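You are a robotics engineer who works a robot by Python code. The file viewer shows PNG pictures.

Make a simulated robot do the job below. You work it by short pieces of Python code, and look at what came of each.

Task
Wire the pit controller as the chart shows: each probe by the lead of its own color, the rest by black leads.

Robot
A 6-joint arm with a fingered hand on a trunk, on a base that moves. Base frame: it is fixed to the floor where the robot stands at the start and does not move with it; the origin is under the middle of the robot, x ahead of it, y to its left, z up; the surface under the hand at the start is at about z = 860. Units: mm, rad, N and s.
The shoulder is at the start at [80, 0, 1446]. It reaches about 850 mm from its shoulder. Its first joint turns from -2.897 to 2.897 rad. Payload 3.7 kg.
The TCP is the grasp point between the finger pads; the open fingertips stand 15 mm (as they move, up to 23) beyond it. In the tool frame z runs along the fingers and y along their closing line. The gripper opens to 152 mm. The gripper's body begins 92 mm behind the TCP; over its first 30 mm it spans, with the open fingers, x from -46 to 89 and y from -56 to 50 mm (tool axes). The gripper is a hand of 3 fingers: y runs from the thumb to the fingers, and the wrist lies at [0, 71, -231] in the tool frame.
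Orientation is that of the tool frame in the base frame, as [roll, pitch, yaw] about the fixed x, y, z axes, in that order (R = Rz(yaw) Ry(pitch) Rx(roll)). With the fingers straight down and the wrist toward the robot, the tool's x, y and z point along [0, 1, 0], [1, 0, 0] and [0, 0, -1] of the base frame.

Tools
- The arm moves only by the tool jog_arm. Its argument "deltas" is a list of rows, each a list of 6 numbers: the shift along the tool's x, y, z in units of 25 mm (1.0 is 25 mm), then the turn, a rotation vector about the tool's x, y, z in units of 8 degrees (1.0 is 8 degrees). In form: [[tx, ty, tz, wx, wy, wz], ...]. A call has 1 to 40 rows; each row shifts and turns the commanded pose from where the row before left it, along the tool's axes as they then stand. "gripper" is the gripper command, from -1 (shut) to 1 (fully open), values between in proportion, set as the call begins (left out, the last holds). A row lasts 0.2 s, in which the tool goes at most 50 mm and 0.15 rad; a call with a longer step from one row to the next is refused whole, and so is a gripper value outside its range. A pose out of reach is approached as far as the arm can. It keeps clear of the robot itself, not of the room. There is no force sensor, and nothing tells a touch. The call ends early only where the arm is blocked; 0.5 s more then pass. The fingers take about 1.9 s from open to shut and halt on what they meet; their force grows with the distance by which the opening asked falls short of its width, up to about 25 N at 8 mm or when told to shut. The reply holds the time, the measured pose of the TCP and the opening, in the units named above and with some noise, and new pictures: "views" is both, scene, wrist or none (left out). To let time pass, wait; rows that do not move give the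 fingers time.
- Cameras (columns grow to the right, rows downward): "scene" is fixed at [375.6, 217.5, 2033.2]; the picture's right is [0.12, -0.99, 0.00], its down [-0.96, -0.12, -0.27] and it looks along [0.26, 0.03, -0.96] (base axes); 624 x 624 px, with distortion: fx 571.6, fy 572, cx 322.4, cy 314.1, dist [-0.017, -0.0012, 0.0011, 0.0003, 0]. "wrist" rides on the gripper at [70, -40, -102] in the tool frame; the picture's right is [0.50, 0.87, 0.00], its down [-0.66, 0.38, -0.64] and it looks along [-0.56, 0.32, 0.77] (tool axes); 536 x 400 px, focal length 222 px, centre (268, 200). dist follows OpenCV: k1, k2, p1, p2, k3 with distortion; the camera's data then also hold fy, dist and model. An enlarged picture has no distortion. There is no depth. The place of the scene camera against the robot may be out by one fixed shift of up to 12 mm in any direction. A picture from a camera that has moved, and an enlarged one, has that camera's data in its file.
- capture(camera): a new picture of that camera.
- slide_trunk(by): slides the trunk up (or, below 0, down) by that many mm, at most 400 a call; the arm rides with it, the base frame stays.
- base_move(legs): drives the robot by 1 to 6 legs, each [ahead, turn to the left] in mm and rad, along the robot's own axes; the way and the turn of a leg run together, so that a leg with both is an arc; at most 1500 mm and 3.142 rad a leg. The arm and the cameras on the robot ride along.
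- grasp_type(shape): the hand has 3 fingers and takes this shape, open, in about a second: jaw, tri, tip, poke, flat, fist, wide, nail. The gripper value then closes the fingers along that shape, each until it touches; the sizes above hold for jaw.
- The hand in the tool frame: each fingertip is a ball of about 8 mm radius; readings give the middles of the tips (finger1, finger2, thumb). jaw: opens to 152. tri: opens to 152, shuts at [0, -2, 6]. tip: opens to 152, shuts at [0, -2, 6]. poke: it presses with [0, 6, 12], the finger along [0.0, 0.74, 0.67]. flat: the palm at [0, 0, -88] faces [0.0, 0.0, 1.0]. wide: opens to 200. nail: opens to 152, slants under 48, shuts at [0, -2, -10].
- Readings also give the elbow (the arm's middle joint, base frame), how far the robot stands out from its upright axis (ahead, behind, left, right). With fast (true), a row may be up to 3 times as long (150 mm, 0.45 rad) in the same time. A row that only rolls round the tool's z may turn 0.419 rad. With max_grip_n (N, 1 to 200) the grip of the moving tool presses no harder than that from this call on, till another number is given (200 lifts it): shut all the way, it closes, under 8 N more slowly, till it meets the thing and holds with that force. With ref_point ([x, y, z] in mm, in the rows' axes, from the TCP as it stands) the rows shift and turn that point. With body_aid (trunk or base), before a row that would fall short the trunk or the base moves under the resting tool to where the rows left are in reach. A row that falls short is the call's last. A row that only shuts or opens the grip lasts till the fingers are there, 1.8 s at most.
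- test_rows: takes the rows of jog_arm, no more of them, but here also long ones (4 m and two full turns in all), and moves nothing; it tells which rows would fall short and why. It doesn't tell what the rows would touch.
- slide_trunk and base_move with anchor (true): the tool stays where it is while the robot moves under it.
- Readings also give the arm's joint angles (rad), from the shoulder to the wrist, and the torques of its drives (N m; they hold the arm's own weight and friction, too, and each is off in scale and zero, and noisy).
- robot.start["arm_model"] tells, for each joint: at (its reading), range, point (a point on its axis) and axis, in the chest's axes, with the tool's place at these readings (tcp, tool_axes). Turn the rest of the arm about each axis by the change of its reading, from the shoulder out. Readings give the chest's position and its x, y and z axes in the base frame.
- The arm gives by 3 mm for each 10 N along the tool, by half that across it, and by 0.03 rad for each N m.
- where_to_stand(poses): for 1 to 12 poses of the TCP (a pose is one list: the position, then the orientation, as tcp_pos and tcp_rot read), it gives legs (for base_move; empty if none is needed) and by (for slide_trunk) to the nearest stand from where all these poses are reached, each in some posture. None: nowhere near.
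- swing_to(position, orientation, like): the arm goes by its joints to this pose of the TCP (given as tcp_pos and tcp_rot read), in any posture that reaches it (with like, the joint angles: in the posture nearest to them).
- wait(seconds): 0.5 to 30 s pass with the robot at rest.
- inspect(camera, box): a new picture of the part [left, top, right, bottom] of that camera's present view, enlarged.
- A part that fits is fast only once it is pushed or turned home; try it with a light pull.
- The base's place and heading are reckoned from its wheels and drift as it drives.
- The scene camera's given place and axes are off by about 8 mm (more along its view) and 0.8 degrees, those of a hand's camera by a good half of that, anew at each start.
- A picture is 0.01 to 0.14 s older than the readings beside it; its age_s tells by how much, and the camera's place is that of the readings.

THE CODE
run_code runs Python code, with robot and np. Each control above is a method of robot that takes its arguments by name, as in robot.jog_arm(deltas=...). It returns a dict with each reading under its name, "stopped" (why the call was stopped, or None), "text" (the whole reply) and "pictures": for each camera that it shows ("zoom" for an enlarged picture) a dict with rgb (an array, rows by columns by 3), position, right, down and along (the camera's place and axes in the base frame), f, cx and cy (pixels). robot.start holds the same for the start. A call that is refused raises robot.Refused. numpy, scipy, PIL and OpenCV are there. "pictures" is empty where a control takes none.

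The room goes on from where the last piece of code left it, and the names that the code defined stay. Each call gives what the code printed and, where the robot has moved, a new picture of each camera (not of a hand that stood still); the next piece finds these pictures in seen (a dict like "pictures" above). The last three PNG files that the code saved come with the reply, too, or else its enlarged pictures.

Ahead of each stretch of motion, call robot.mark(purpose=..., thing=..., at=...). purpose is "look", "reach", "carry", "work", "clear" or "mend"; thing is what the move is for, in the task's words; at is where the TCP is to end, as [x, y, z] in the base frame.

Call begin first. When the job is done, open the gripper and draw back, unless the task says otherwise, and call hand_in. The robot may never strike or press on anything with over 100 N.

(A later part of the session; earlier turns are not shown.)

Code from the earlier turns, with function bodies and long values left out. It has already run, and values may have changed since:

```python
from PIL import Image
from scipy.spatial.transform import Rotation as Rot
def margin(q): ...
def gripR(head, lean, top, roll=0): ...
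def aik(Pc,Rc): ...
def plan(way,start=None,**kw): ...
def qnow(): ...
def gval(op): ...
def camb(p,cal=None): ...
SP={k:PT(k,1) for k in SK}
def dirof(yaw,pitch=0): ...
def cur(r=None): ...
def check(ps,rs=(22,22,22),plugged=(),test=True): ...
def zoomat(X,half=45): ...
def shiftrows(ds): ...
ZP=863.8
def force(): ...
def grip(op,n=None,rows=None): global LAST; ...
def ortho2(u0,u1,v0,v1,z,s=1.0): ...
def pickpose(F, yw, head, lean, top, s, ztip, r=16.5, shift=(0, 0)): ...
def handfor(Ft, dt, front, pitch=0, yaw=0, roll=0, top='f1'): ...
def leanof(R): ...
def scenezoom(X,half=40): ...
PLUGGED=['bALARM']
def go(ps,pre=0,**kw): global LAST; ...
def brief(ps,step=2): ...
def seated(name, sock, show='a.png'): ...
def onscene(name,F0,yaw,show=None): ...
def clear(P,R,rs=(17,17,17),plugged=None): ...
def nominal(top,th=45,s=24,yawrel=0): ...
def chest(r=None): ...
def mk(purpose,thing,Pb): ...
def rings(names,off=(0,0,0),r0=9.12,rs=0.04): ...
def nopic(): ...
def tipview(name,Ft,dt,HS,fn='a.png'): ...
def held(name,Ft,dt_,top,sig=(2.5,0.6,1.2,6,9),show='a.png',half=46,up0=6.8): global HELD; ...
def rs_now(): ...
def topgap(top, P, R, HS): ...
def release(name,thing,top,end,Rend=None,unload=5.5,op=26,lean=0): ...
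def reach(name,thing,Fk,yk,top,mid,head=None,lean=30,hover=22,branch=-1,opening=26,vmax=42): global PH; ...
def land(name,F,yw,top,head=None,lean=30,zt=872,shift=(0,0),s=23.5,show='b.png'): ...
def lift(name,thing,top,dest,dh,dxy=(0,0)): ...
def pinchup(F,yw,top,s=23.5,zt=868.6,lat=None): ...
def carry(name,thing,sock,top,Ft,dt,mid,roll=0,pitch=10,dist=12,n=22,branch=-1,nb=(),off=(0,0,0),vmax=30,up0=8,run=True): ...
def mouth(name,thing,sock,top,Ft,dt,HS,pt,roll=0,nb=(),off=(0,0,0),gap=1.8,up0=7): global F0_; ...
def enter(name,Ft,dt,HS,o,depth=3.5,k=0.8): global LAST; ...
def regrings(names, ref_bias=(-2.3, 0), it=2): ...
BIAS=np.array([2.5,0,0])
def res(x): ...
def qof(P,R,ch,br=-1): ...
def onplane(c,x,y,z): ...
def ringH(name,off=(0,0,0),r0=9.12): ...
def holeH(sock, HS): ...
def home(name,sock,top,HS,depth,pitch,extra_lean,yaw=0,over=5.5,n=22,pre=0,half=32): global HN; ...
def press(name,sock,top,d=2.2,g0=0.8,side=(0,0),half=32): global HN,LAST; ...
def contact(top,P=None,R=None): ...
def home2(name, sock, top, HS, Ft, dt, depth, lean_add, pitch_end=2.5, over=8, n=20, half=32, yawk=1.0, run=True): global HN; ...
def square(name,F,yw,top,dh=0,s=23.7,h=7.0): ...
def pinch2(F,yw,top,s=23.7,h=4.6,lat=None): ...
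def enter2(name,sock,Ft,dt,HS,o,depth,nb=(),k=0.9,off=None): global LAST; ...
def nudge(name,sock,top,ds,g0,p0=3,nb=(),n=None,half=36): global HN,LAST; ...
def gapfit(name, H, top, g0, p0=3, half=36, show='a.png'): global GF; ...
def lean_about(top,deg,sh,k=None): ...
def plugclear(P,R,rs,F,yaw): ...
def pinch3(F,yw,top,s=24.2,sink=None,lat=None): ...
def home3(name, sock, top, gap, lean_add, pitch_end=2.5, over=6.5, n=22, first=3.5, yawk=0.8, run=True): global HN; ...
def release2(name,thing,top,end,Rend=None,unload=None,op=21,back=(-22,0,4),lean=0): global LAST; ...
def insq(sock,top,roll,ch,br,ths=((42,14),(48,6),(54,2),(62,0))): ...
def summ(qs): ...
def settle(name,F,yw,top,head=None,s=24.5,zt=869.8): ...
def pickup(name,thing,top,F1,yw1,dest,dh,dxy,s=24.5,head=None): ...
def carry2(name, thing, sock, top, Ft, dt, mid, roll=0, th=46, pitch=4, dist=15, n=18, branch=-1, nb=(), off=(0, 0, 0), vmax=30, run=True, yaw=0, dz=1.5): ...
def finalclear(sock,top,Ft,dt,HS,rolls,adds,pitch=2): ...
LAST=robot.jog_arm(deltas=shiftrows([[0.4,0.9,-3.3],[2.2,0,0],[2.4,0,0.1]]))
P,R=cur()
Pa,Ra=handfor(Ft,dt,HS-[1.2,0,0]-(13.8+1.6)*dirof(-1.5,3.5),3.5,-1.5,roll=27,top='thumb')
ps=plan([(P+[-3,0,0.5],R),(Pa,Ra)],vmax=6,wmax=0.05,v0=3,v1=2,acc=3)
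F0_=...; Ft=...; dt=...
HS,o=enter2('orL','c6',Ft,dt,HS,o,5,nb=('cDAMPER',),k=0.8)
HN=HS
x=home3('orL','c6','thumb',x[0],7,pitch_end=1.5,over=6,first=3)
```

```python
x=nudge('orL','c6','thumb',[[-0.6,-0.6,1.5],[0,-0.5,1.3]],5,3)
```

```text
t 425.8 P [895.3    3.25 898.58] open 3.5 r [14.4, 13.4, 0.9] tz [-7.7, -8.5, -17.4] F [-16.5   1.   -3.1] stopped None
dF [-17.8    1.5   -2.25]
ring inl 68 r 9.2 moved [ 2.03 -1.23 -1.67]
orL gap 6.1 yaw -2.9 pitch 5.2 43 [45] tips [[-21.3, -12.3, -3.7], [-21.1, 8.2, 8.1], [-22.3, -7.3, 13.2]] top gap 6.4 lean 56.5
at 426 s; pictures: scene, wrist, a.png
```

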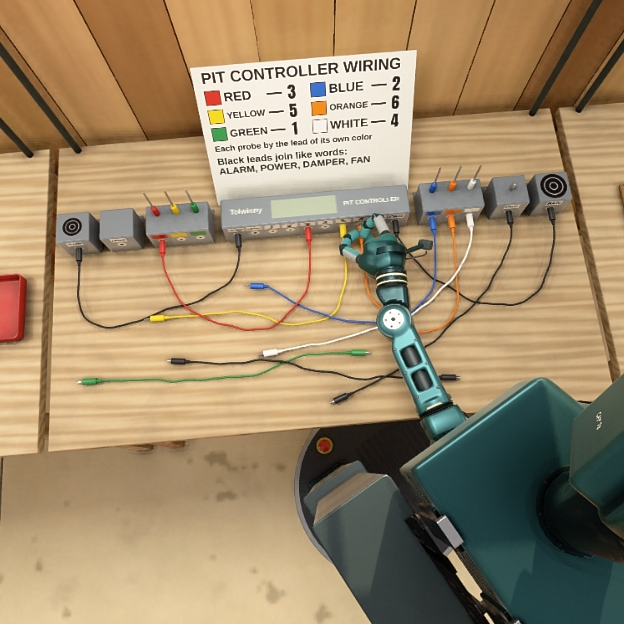

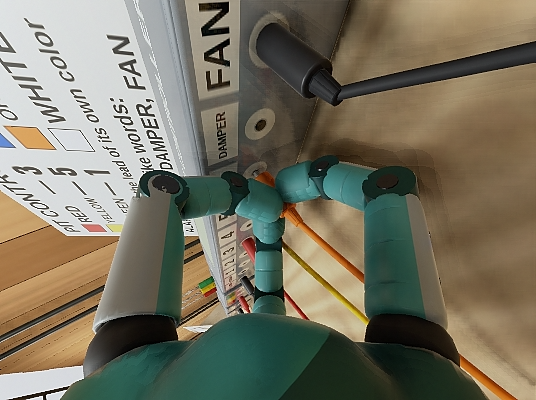

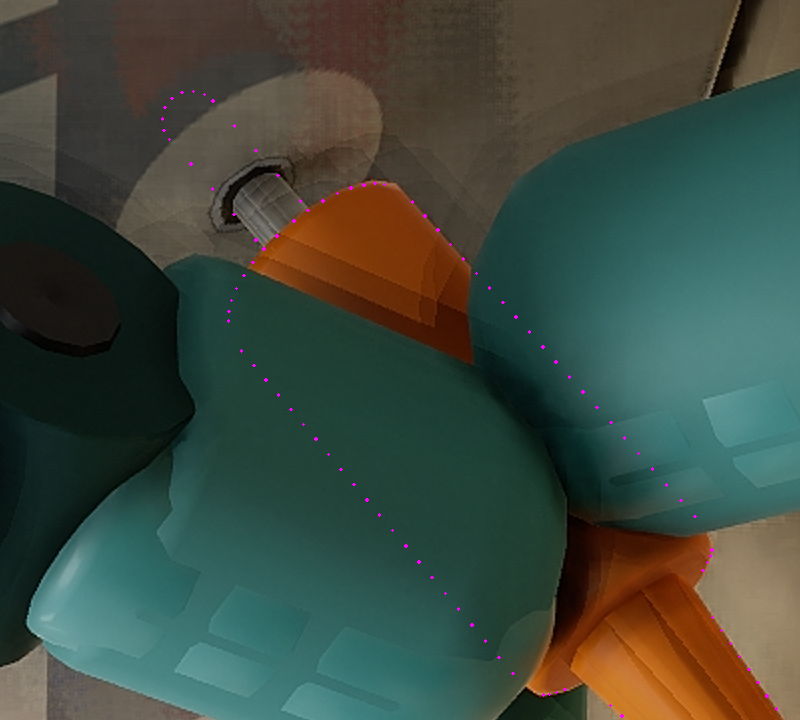

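```python
cs=scenezoom(SP['c6']+[-20,12,10],34); Image.fromarray(cs['rgb']).resize((900,900),Image.BICUBIC).save('a.png')
cz=camb(zoomat(SP['c6']+[-15,25,10],70)); Image.fromarray(cz['rgb']).resize((1072,800),Image.BICUBIC).save('b.png')
P,R=cur(); print(clear(P-(HN-SP['c6']+BIAS),R,rs_now()))
```

```text
{'table': (7.8, 'f17'), 'box': (3.6, 'thumb5'), 'probe': (104.5, 'cam'), 'chart': (93.0, 'thumb7'), 'plugs': (0.5, 'f23')}
at 426 s; pictures: a.png, b.png
```

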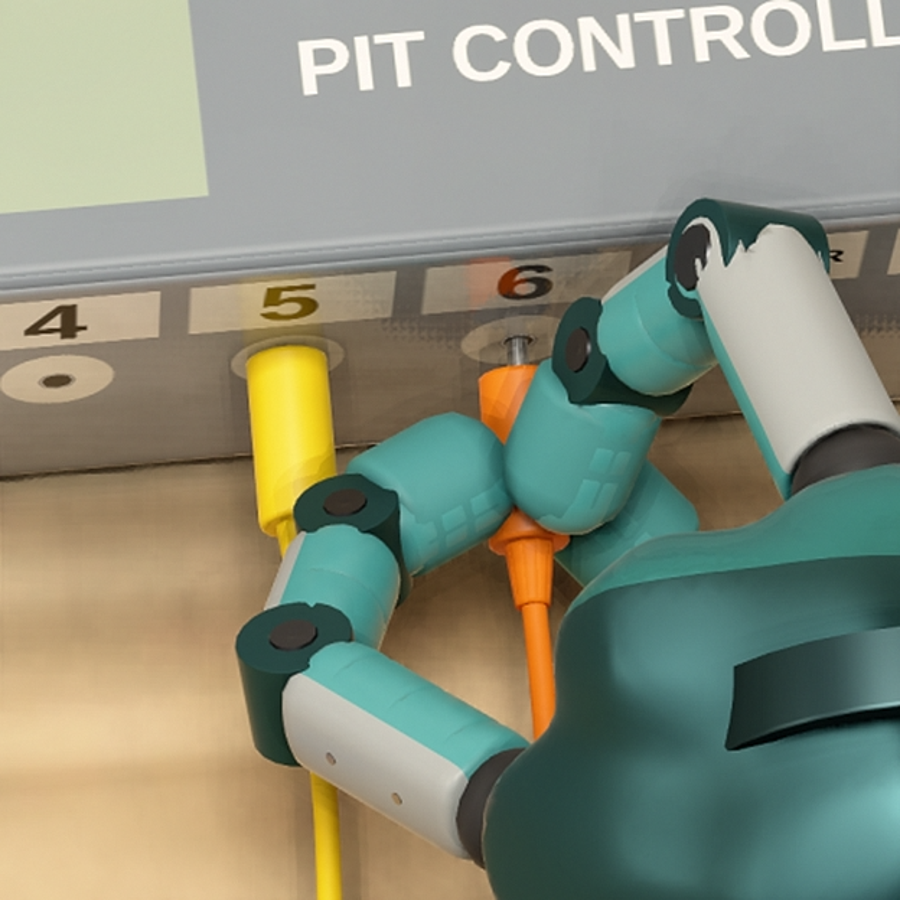

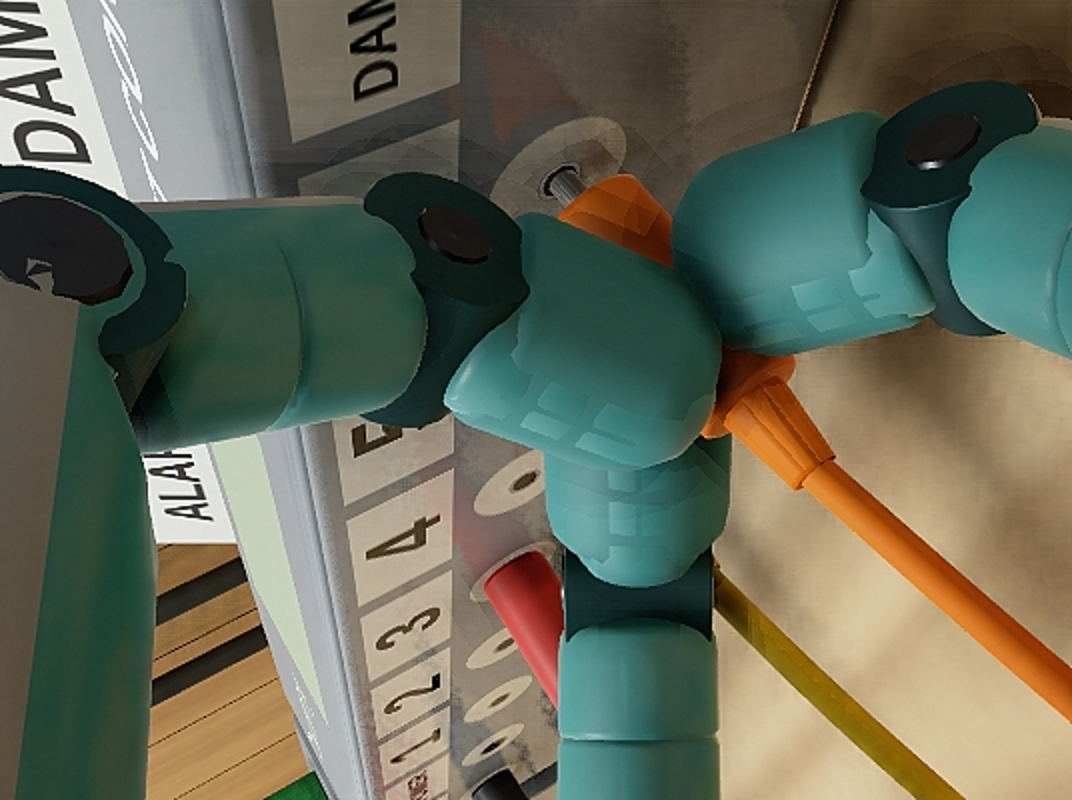

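```python
P,R=cur(); print('tcp-hole',P-HN,'lean',leanof(R),'R vs gripR',Rot.from_matrix(R@gripR(0,57,'thumb',27).T).as_rotvec()*57.3)
C0,Rc=chest(); off=HN-SP['c6']+BIAS
for lean in (56,60,64):
    for roll in (10,16,22,27):
        Rr=gripR(0,lean,'thumb',roll); out=[]
        for du,rs in ((-38,(18,)*3),(-29,(10.3,)*3)):
            Pp=HN+[du,0,-0.5]; c=clear(Pp-off,Rr,rs); out.append((c['table'][0],c['plugs'],c['box'][0]))
        q=min(aik(Rc.T@(Pp-C0),Rc.T@Rr),key=lambda x:np.abs(x-qnow()).sum())
        print(lean,roll,out,np.round(q[3:],2))
print(qnow())
```

```text
tcp-hole [-16.71  -0.78   0.35] lean 56.5 R vs gripR [0.34 4.82 1.61]
56 10 [(15.2, (10.7, 'f21'), 17.9), (18.3, (3.7, 'f23'), 13.2)] [1.14 0.46 2.17]
56 16 [(11.9, (10.8, 'f22'), 17.9), (13.3, (3.9, 'f23'), 13.2)] [1.13 0.45 2.3 ]
56 22 [(7.0, (11.2, 'f22'), 17.9), (8.5, (4.7, 'f23'), 13.2)] [1.1  0.44 2.43]
56 27 [(2.8, (11.9, 'f22'), 17.9), (4.6, (5.8, 'f23'), 13.2)] [1.08 0.44 2.54]
60 10 [(13.6, (10.4, 'f22'), 20.8), (14.9, (3.3, 'f23'), 15.6)] [0.95 0.55 2.36]
60 16 [(8.6, (10.2, 'f22'), 20.8), (10.0, (3.3, 'f23'), 15.6)] [0.95 0.55 2.47]
60 22 [(3.5, (10.5, 'f22'), 20.8), (5.3, (3.8, 'f23'), 15.6)] [0.95 0.55 2.58]
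60 27 [(-0.5, (11.0, 'f22'), 20.8), (1.5, (4.7, 'f23'), 15.6)] [0.95 0.55 2.67]
64 10 [(10.2, (10.0, 'f22'), 23.6), (11.5, (3.0, 'f23'), 18.0)] [0.81 0.66 2.5 ]
64 16 [(5.0, (9.6, 'f22'), 23.6), (6.6, (2.6, 'f23'), 18.0)] [0.83 0.67 2.6 ]
64 22 [(0.1, (9.7, 'f22'), 23.6), (2.0, (2.9, 'f23'), 18.0)] [0.85 0.67 2.69]
64 27 [(-3.7, (10.1, 'f22'), 23.6), (-1.6, (3.6, 'f23'), 18.0)] [0.86 0.68 2.77]
[-1.36 -0.02  1.53  1.33  0.34  2.29]
at 426 s; pictures: none, as the robot has not moved
```

```python
def behind(name,thing,sock,top,gap,lean=58,roll=0,unload=None,purpose='work',side=(0,0),op=20,sb=32,dz=-0.7):
    # let go of a half-seated plug and bring the nails round its boot, just behind the shoulder
    global LAST
    f=-(force()-F0_)[0]; unload=0.36*f if unload is None else unload
    mk(purpose,thing,HN+[-27,0,0])
    LAST=robot.jog_arm(deltas=shiftrows([[-unload,side[0],side[1]]])); print('unload',round(unload,1),'dF',force()-F0_)
    H=holeH(sock,HN-[1.5,0,0]); P,R=cur(); Pe=H+[-(gap+sb),0,dz]; Re=gripR(0,lean,top,roll)
    Rm=Rot.from_rotvec(0.3*Rot.from_matrix(Re@R.T).as_rotvec()).as_matrix()@R
    ps=plan([(P+0.55*(Pe-P)+[0,0,1],Rm),(Pe,Re)],vmax=8,wmax=0.08,v0=3,v1=3,acc=3); brief(ps,1)
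    if check(ps,(18,18,18)): go(ps,gripper=gval(op),max_grip_n=200)
    return H
HN=behind('orL','orange lead plug for socket 6','c6','thumb',6.1,58,14,purpose='mend',side=(0.3,-1.3))
HN=rings(['c6','cDAMPER'],HN-SP['c6']); x=gapfit('orL',HN,'thumb',6,4); P,R=cur(); print('tcp-hole',P-HN,'dF',force()-F0_)
```

```text
unload 6.4 dF [-8.59  0.72  0.07]
ring inl 69 r 9.26 moved [1.29 0.44 0.57]
[(895, 3, 900, 57), (890, 3, 900, 57), (884, 4, 900, 57), (878, 4, 900, 58), (874, 4, 899, 58), (874, 4, 898, 59)]
rows 5 clear {'table': (8.9, 'f17'), 'box': (-6.7, 'thumb3'), 'probe': (105.5, 'cam'), 'chart': (83.4, 'thumb3'), 'plugs': (-0.5, 'f23')} margin [1.38 1.08 1.01 1.53 0.44 0.67] max dq 0.08 nan 0 elbow min z 1025 qend [-1.48 -0.07  1.52  1.06  0.52  2.33]
every row is in reach
t 427.9 P [877.36   4.94 899.47] open 21.6 r [17.7, 20.8, 18.6] tz [-9.3, -10.6, -10.3] F [-0.6 -0.3  1.1] stopped None
  err [3.66 0.46 1.35] mrad [ 0.28 -6.86 -0.57] q [-1.48 -0.07  1.51  1.03  0.52  2.35]
rings [('c6', 87), ('cDAMPER', 120)] off [ 0.16  3.36  1.55 -1.16] sd [0.37 0.26 0.27 6.38] radii [9.12 9.13]
orL gap 6.1 yaw -1.9 pitch 1.8 72 [75] tips [[-42.2, -14.4, -4.3], [-44.3, 17.9, 4.2], [-27.9, -5.3, 22.5]] top gap 16.2 lean 59.4
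tcp-hole [-35.81   0.97   0.85] dF [-1.85  0.19  1.93]
at 428 s; pictures: scene, wrist, a.png
```

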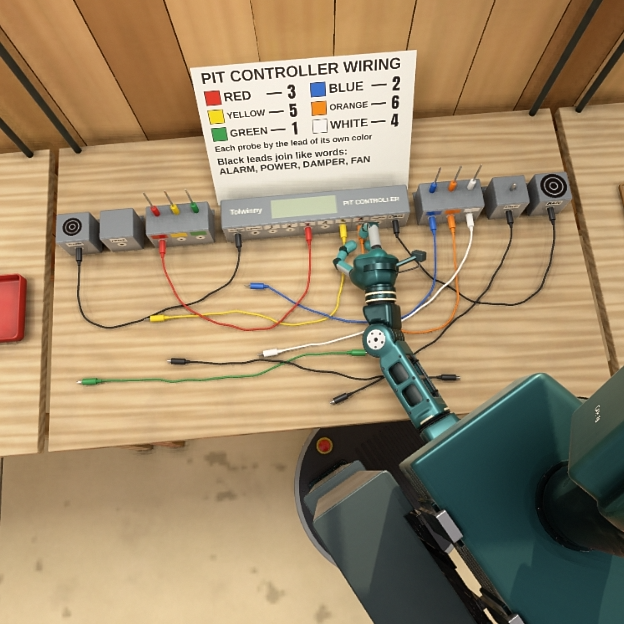

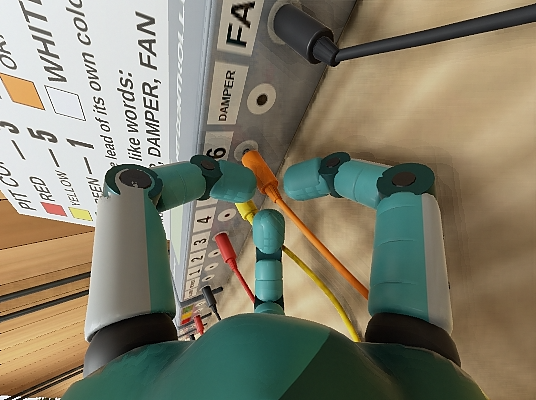

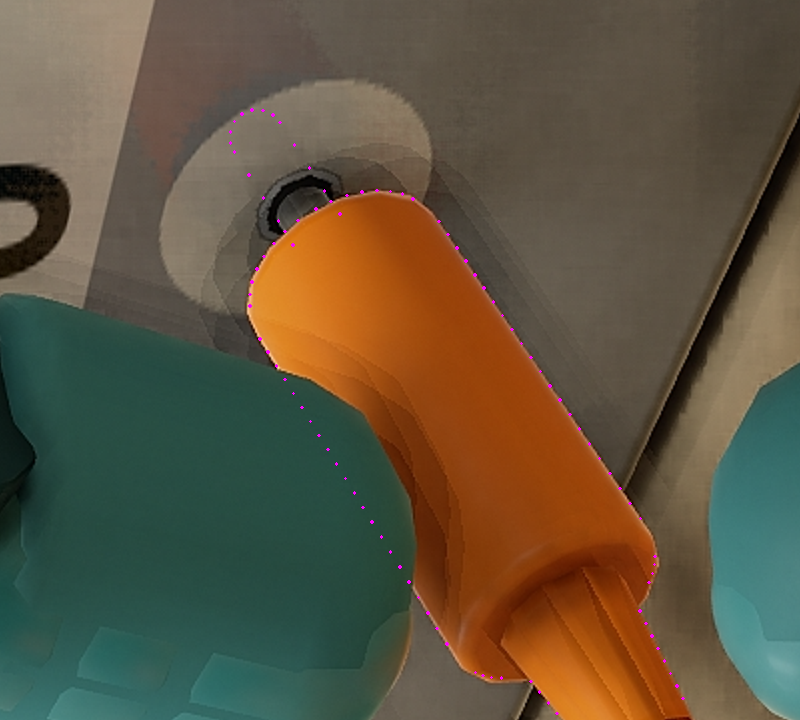

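```python
grip(0,7,shiftrows([[-2,-0.8,-0.8],[0,0,0],[0,0,0]])); 
HN=rings(['c6','cDAMPER'],HN-SP['c6']); x=gapfit('orL',HN,'thumb',6,2); P,R=cur(); print('tcp-hole',P-HN,'dF',force()-F0_)
cs=scenezoom(SP['c6']+[-20,12,10],34); Image.fromarray(cs['rgb']).resize((900,900),Image.BICUBIC).save('b.png')
```

```text
t 429.0 P [873.65   3.4  897.19] open 6.9 r [11.3, 11.8, 12.6] tz [-10.6, -9.2, -10.2] F [-1.  -0.5  0.4] stopped None
rings [('c6', 88), ('cDAMPER', 120)] off [-1.53  3.11  0.62 -1.42] sd [0.37 0.27 0.26 6.39] radii [9.12 9.13]
orL gap 6.3 yaw -2.2 pitch 2.1 50 [51] tips [[-43.3, -11.8, -0.5], [-42.9, 7.4, 3.3], [-32.8, -6.0, 16.5]] top gap 20.8 lean 59.4
tcp-hole [-37.87  -0.48  -0.42] dF [-2.32 -0.04  1.28]
at 429 s; pictures: scene, wrist, a.png, b.png
```

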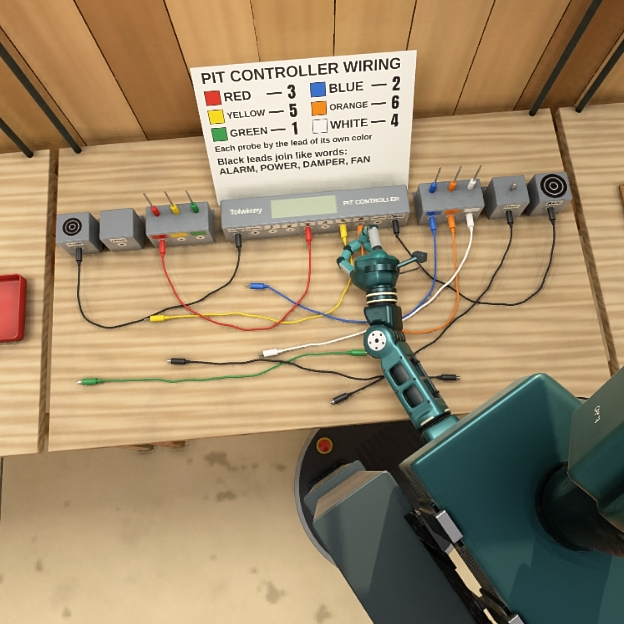

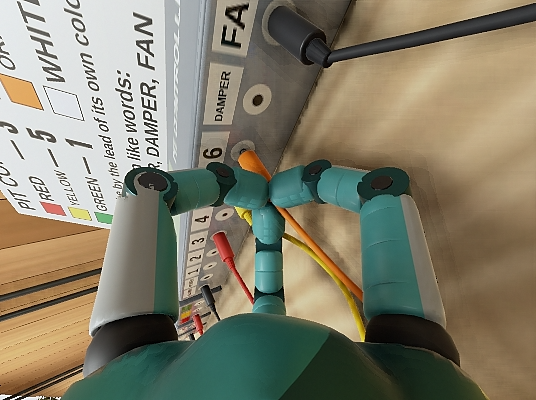

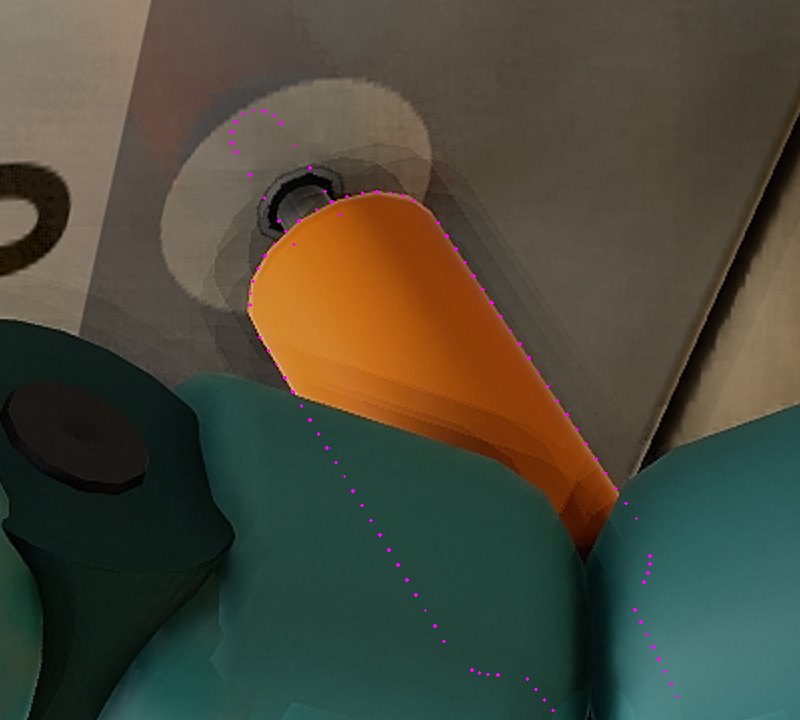

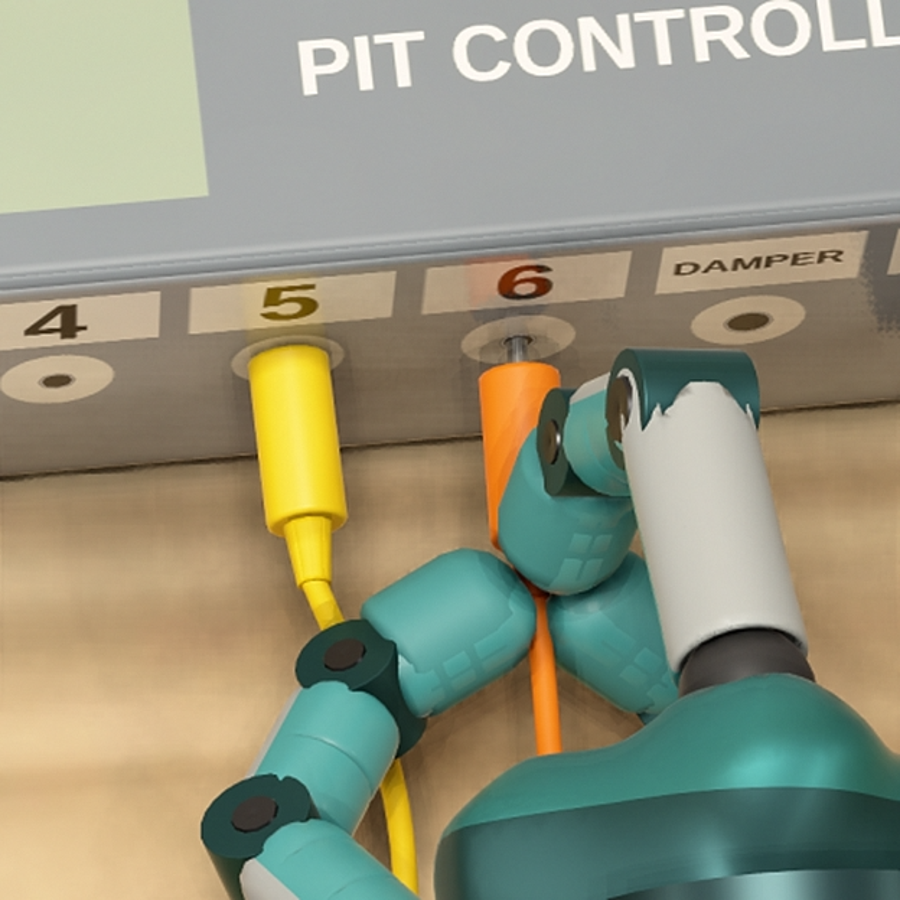

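```python
mk('work','orange lead plug for socket 6',HN+[-30,0,0])
x=nudge('orL','c6','thumb',[[3,-0.2,0.3],[3,0,0.1],[3,0,0.1],[1.5,0,0]],1.5,2,n=16)
P,R=cur(); print('tcp-hole',P-HN)
cs=scenezoom(SP['c6']+[-20,12,10],34); Image.fromarray(cs['rgb']).resize((900,900),Image.BICUBIC).save('b.png')
```

```text
t 430.6 P [879.42   3.93 899.13] open 4.2 r [9.4, 12.1, 6.4] tz [-10.8, -10.9, -12.7] F [-16.1  -0.5   1.7] stopped None
dF [-17.33  -0.06   2.55]
ring inl 86 r 9.12 moved [2.22 0.06 1.08]
orL gap 3.3 yaw -3.9 pitch 1.8 42 [46] tips [[-40.5, -11.3, 1.2], [-42.5, 6.7, 4.8], [-36.2, -6.3, 13.2]] top gap 20.1 lean 59.3
tcp-hole [-32.79   0.16   0.39]
at 431 s; pictures: scene, wrist, a.png, b.png
```

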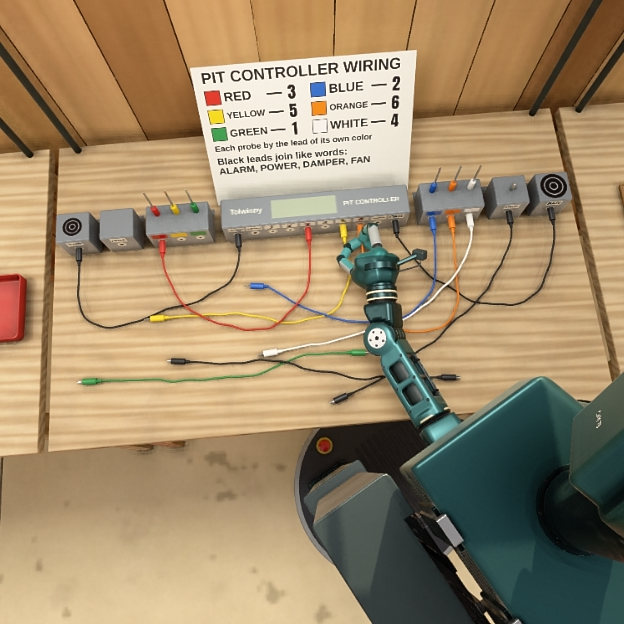

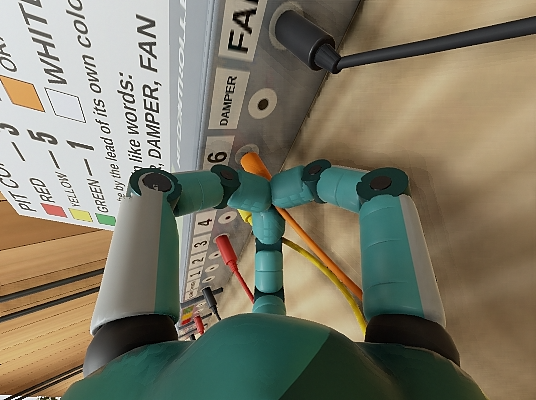

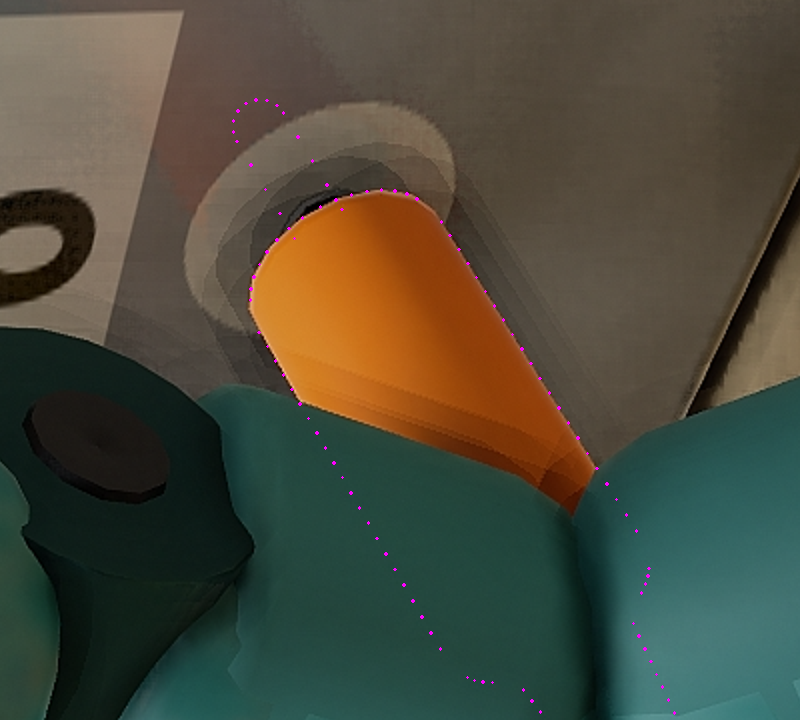

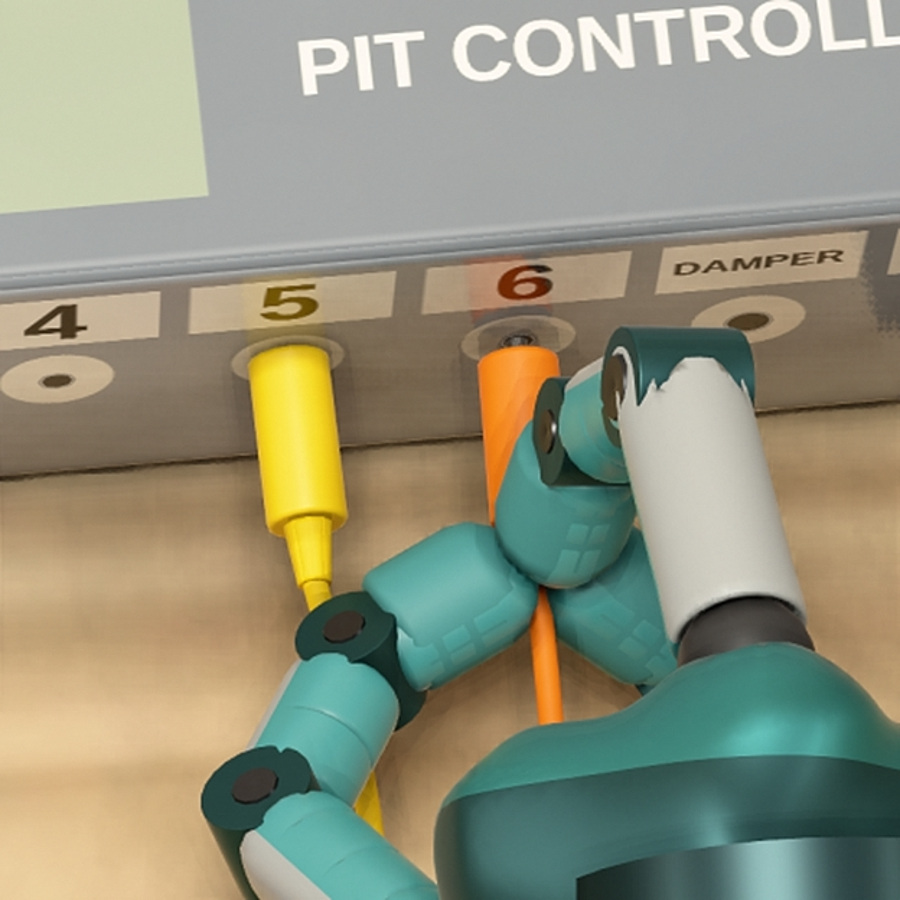

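```python
x=nudge('orL','c6','thumb',[[0,-1.6,0.2],[1.5,-0.7,0],[1.2,0,0]],1.0,2)
P,R=cur(); print('tcp-hole',P-HN)
cs=scenezoom(SP['c6']+[-20,12,10],34); Image.fromarray(cs['rgb']).resize((900,900),Image.BICUBIC).save('b.png')
```

```text
t 431.5 P [881.75   2.03 899.46] open 4.2 r [9.4, 12.1, 6.4] tz [-10.8, -10.9, -12.7] F [-12.4   1.    1.5] stopped None
dF [-13.65   1.41   2.3 ]
ring inl 87 r 9.2 moved [ 1.18  0.18 -0.21]
orL gap 0.0 yaw -2.7 pitch 2.3 43 [44] tips [[-41.3, -12.0, 2.1], [-42.8, 6.0, 5.6], [-36.7, -7.1, 14.0]] top gap 17.4 lean 59.3
tcp-hole [-30.14  -1.91   0.93]
at 431 s; pictures: scene, wrist, a.png, b.png
```

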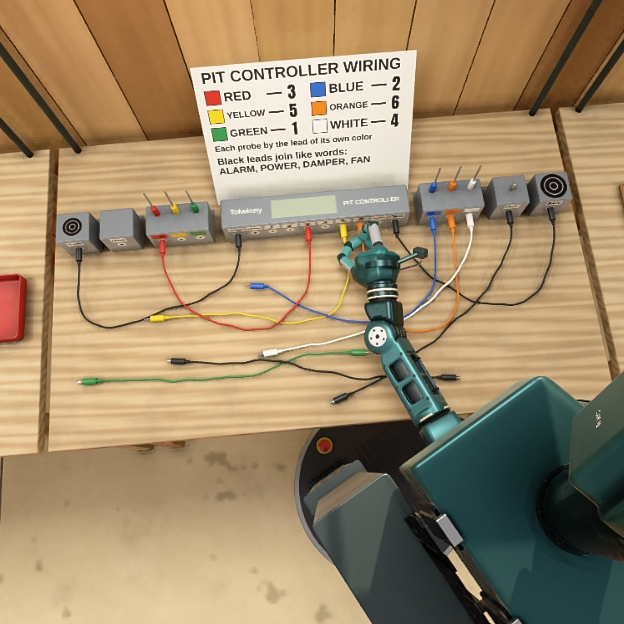

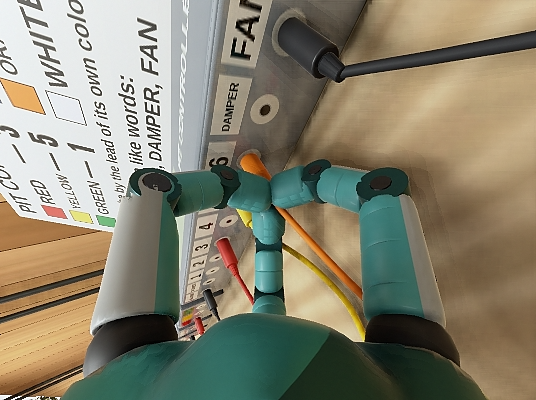

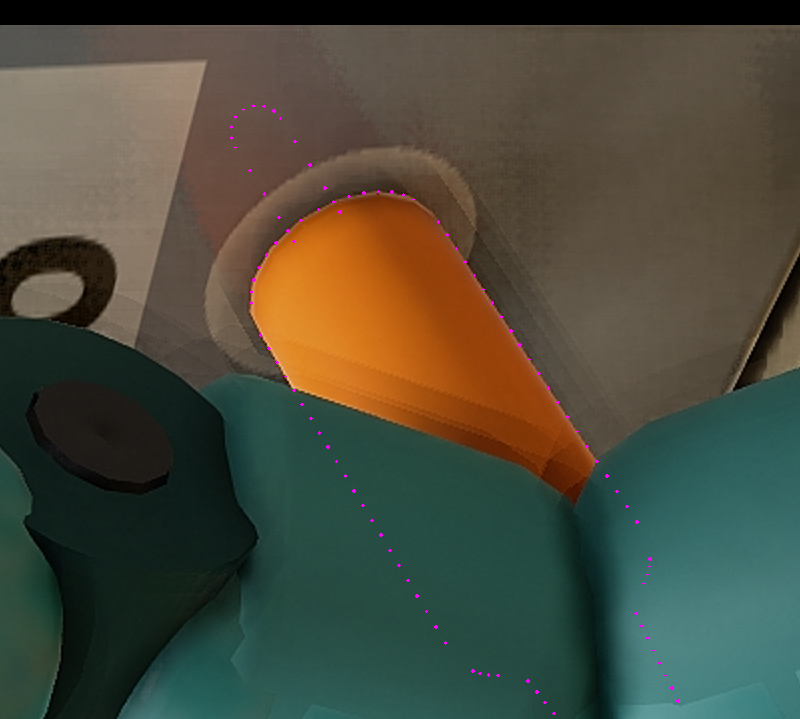

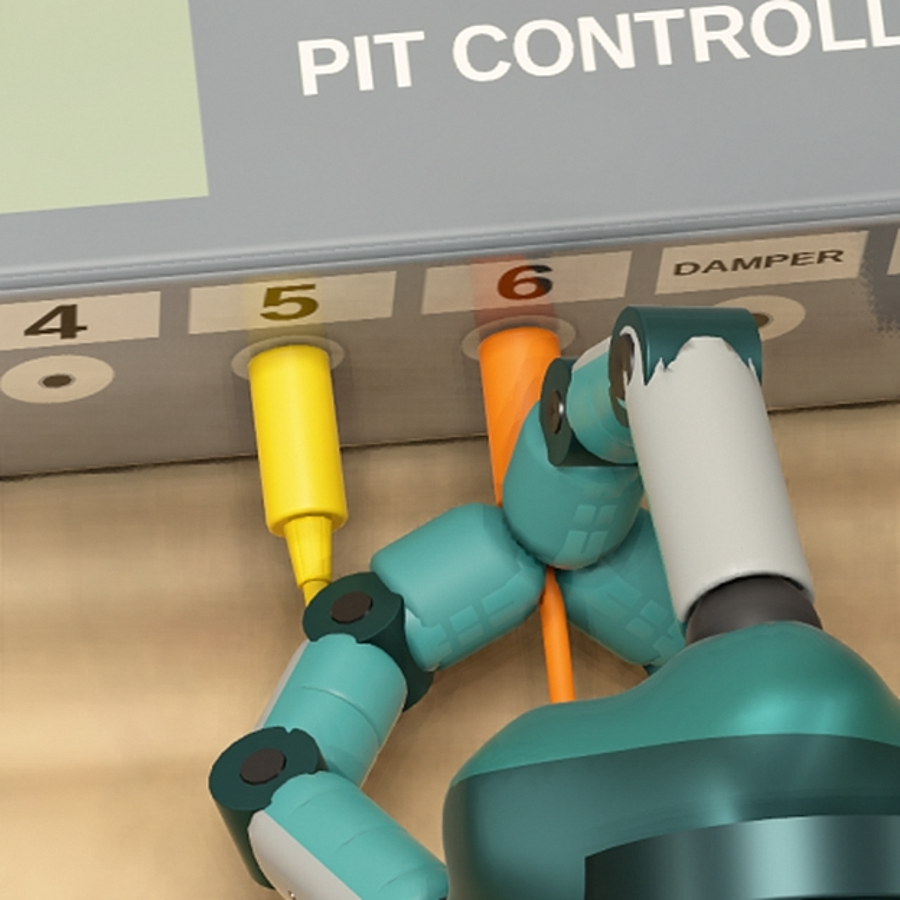

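```python
x=nudge('orL','c6','thumb',[[1.7,0,0]],0.5,2)
```

```text
t 431.9 P [882.79   2.32 899.3 ] open 4.4 r [9.4, 12.1, 6.4] tz [-10.8, -10.9, -12.7] F [-14.3   1.8   1.5] stopped None
dF [-15.62   2.2    2.34]
ring inl 86 r 9.18 moved [1.61 0.25 0.48]
orL gap -0.3 yaw -1.5 pitch 1.8 42 [44] tips [[-40.9, -11.1, 1.1], [-42.2, 7.0, 4.7], [-36.4, -6.2, 13.1]] top gap 16.6 lean 59.5
at 432 s; pictures: scene, wrist, a.png
```

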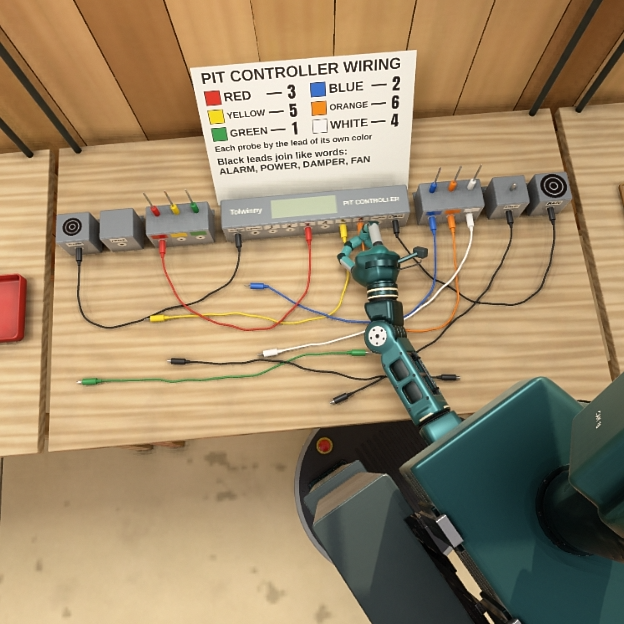

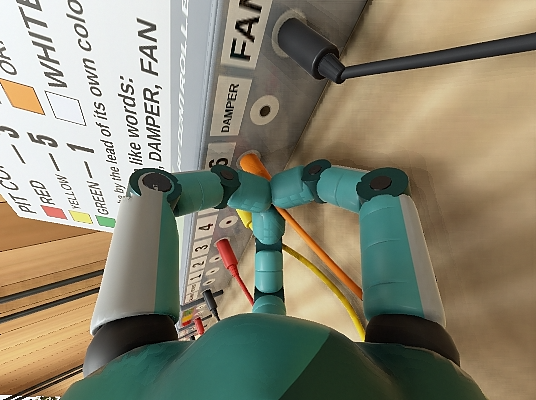

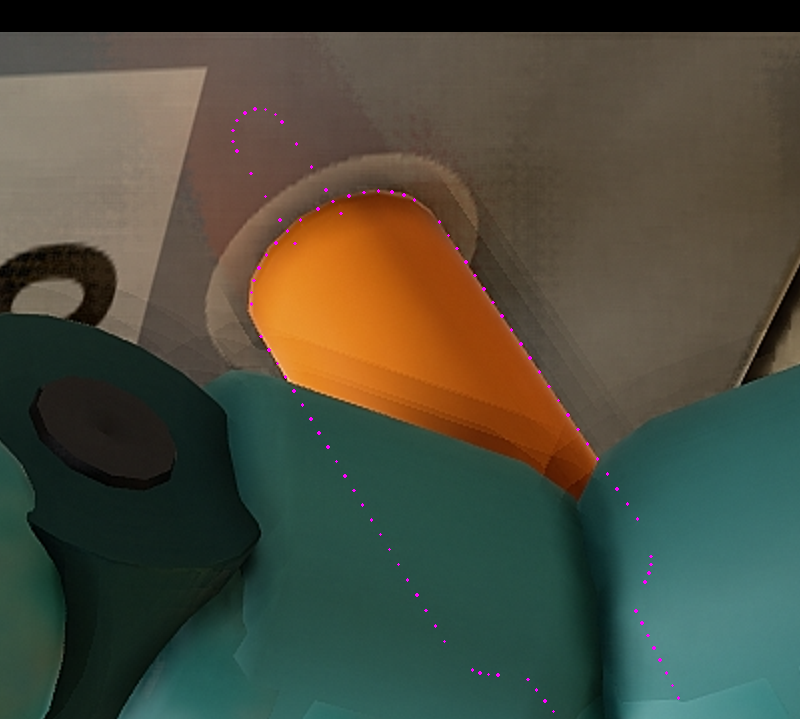

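```python
release2('orL','orange lead plug for socket 6','thumb',[-50,0,46],gripR(4,50,'thumb',6),back=(-17,0,10),op=26)
PLUGGED.append('c6'); seated('orL','c6')
```

```text
unload 6.6 dF [-2.25  2.3   1.08]
[(883, 2, 900, 59), (874, 2, 905, 59), (861, 2, 914, 59), (846, 2, 927, 57), (836, 2, 939, 53), (833, 2, 946, 50)]
rows 5 clear {'table': (15.1, 'f17'), 'box': (9.5, 'thumb3'), 'probe': (130.1, 'cam'), 'chart': (99.5, 'thumb3'), 'plugs': (1.0, 'f22')} margin [1.36 0.96 0.62 0.83 0.46 0.63] max dq 0.45 nan 0 elbow min z 1026 qend [-1.48 -0.19  1.94  2.03  0.39  1.18]
every row is in reach
t 434.0 P [834.62   1.57 946.82] open 26.2 r [21.8, 21.3, 21.8] tz [-10.5, -9.8, -9.4] F [ 2.   0.8 -0.5] stopped None
  err [ 1.96 -0.23  0.84] mrad [-3.7   0.34 -6.89] q [-1.48 -0.18  1.94  2.02  0.4   1.19]
at 434 s; pictures: scene, wrist, a.png
```

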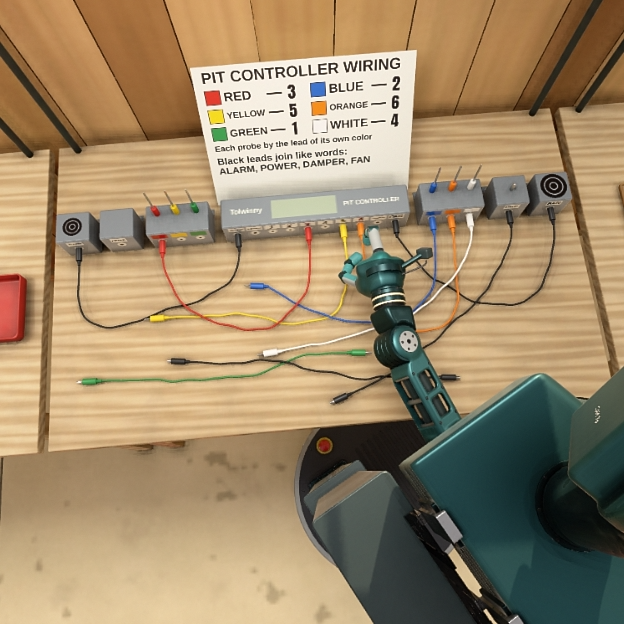

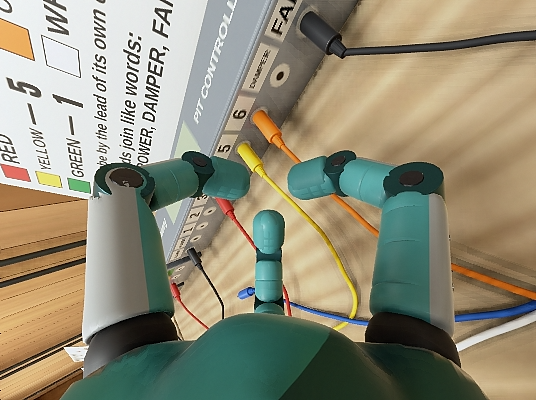

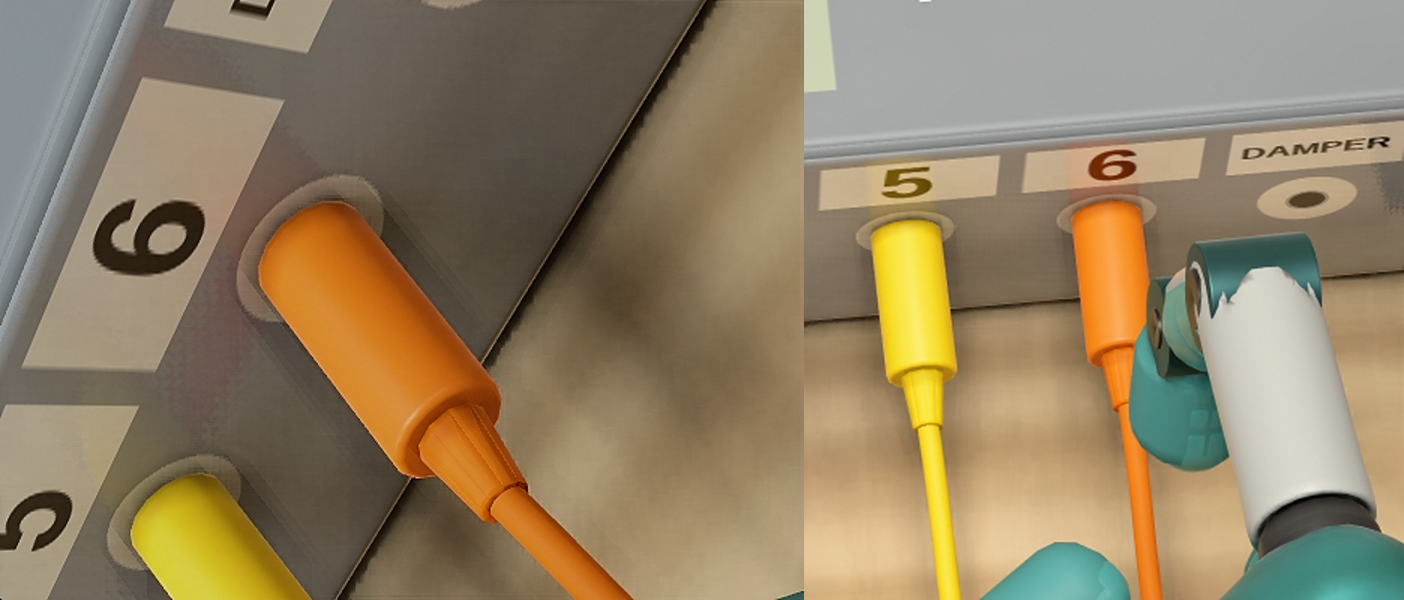

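```python
im=ortho2(490,760,-200,260,ZP,2.2); im.save('a.png')
Fk,yk=onscene('k4L',(549.5,90.6),109,show='b.png'); print(Fk,yk)
```

```text
k4L scene [550.99  89.85 107.42] [484] [188] edge [549.86  89.56 109.21] 67 60
[549.86  89.56 863.8 ] 109.20918154750974
at 434 s; pictures: a.png, b.png
```

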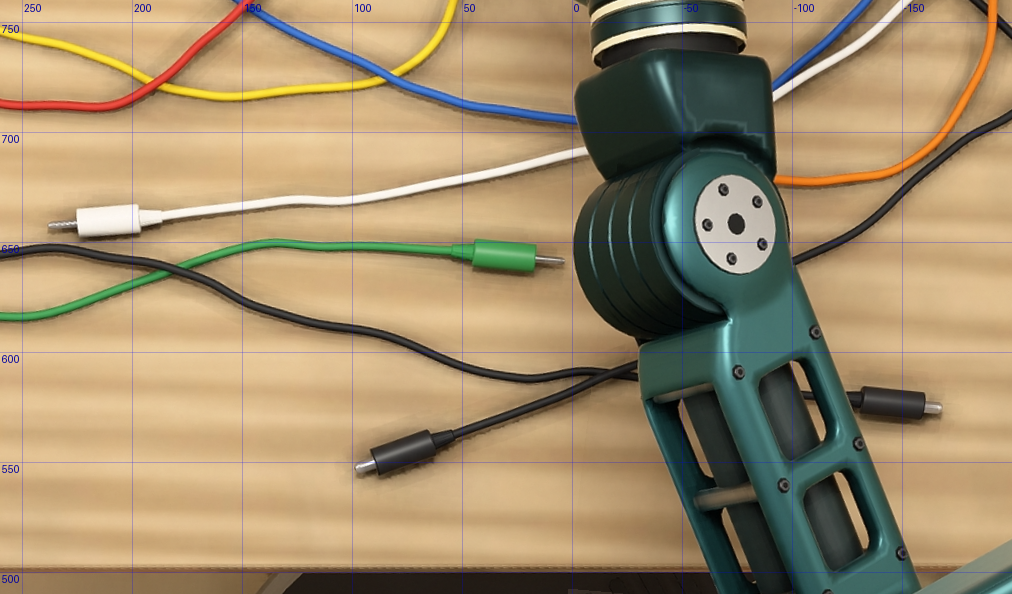

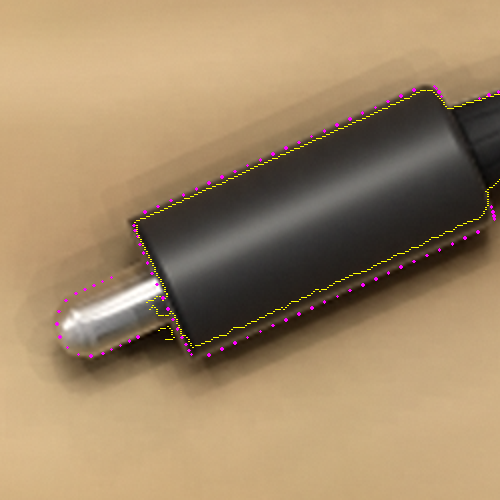

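```python
C0,Rc=chest()
def qs_(P,R): return [np.round(q,2) for q in aik(Rc.T@(P-C0),Rc.T@R) if margin(q).min()>0]
for head in (90,100,109):
    Ph,Rh=pickpose(np.array([540,89,ZP])-BIAS,head,head,30,'thumb',24.5,869.8); print(head,qs_(Ph,Rh))
Hs=SP['cDAMPER']-BIAS
for th in (40,46):
  for roll in (-25,-12,0,12,25):
    out=[]
    for gap in (9,6,4,2,0):
        Fe,de=nominal('thumb',th,26.5,0); Pa,Ra=handfor(Fe,de,Hs-[gap,0,0],2,roll=roll,top='thumb'); c=clear(Pa,Ra,(13.3,13.3,4)); out.append(c['plugs'])
    print(th,roll,out,c['table'][0],c['box'][0],[q[3:] for q in qs_(Pa,Ra)])
```

```text
90 [array([-1.19, -0.47,  2.11,  1.21, -1.47,  1.68])]
100 [array([-1.19, -0.37,  2.05,  1.23, -1.66,  1.66])]
109 [array([-1.2 , -0.28,  1.99,  1.24, -1.79,  1.63])]
40 -25 [(3.8, 'f22'), (2.4, 'f23'), (1.8, 'f23'), (0.6, 'f24'), (-0.6, 'f24')] 17.6 -6.9 [array([-1.24, -0.55, -2.33]), array([1.91, 0.55, 0.81])]
40 -12 [(-0.3, 'f23'), (-2.4, 'f23'), (-3.6, 'f23'), (-4.2, 'f23'), (-4.9, 'f24')] 24.2 -6.6 [array([-1.04, -0.46, -2.31]), array([2.1 , 0.46, 0.84])]
40 0 [(-0.9, 'f23'), (-3.4, 'f23'), (-4.8, 'f23'), (-5.7, 'f23'), (-6.0, 'f23')] 30.4 -6.6 [array([-0.83, -0.37, -2.31]), array([2.31, 0.37, 0.83])]
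40 12 [(-0.1, 'f13'), (-2.3, 'f13'), (-3.4, 'f13'), (-4.1, 'f13'), (-4.8, 'f14')] 24.2 -6.6 [array([-0.55, -0.28, -2.38]), array([2.59, 0.28, 0.76])]
40 25 [(3.9, 'f12'), (2.5, 'f13'), (1.8, 'f13'), (0.7, 'f14'), (-0.5, 'f14')] 17.6 -6.9 [array([-0.07, -0.19, -2.63])]
46 -25 [(4.3, 'f22'), (3.2, 'f23'), (2.7, 'f23'), (1.9, 'f24'), (0.9, 'f24')] 14.9 -3.0 [array([-1.53, -0.46, -2.04]), array([1.61, 0.46, 1.1 ])]
46 -12 [(-0.1, 'f23'), (-2.1, 'f23'), (-3.0, 'f23'), (-3.5, 'f23'), (-4.6, 'f24')] 23.2 -2.9 [array([-1.41, -0.38, -1.93]), array([1.73, 0.38, 1.21])]
46 0 [(-1.4, 'f23'), (-3.8, 'f23'), (-5.1, 'f23'), (-5.9, 'f23'), (-6.1, 'f23')] 29.4 -2.9 [array([-1.32, -0.29, -1.82]), array([1.82, 0.29, 1.32])]
46 12 [(0.0, 'f13'), (-1.9, 'f13'), (-2.9, 'f13'), (-3.4, 'f13'), (-4.5, 'f14')] 23.2 -2.9 [array([-1.25, -0.2 , -1.68]), array([1.89, 0.2 , 1.46])]
46 25 [(4.4, 'f12'), (3.3, 'f13'), (2.8, 'f13'), (2.0, 'f14'), (0.9, 'f14')] 14.9 -3.0 [array([-1.27, -0.1 , -1.43]), array([1.87, 0.1 , 1.71])]
at 434 s; pictures: none, as the robot has not moved
```

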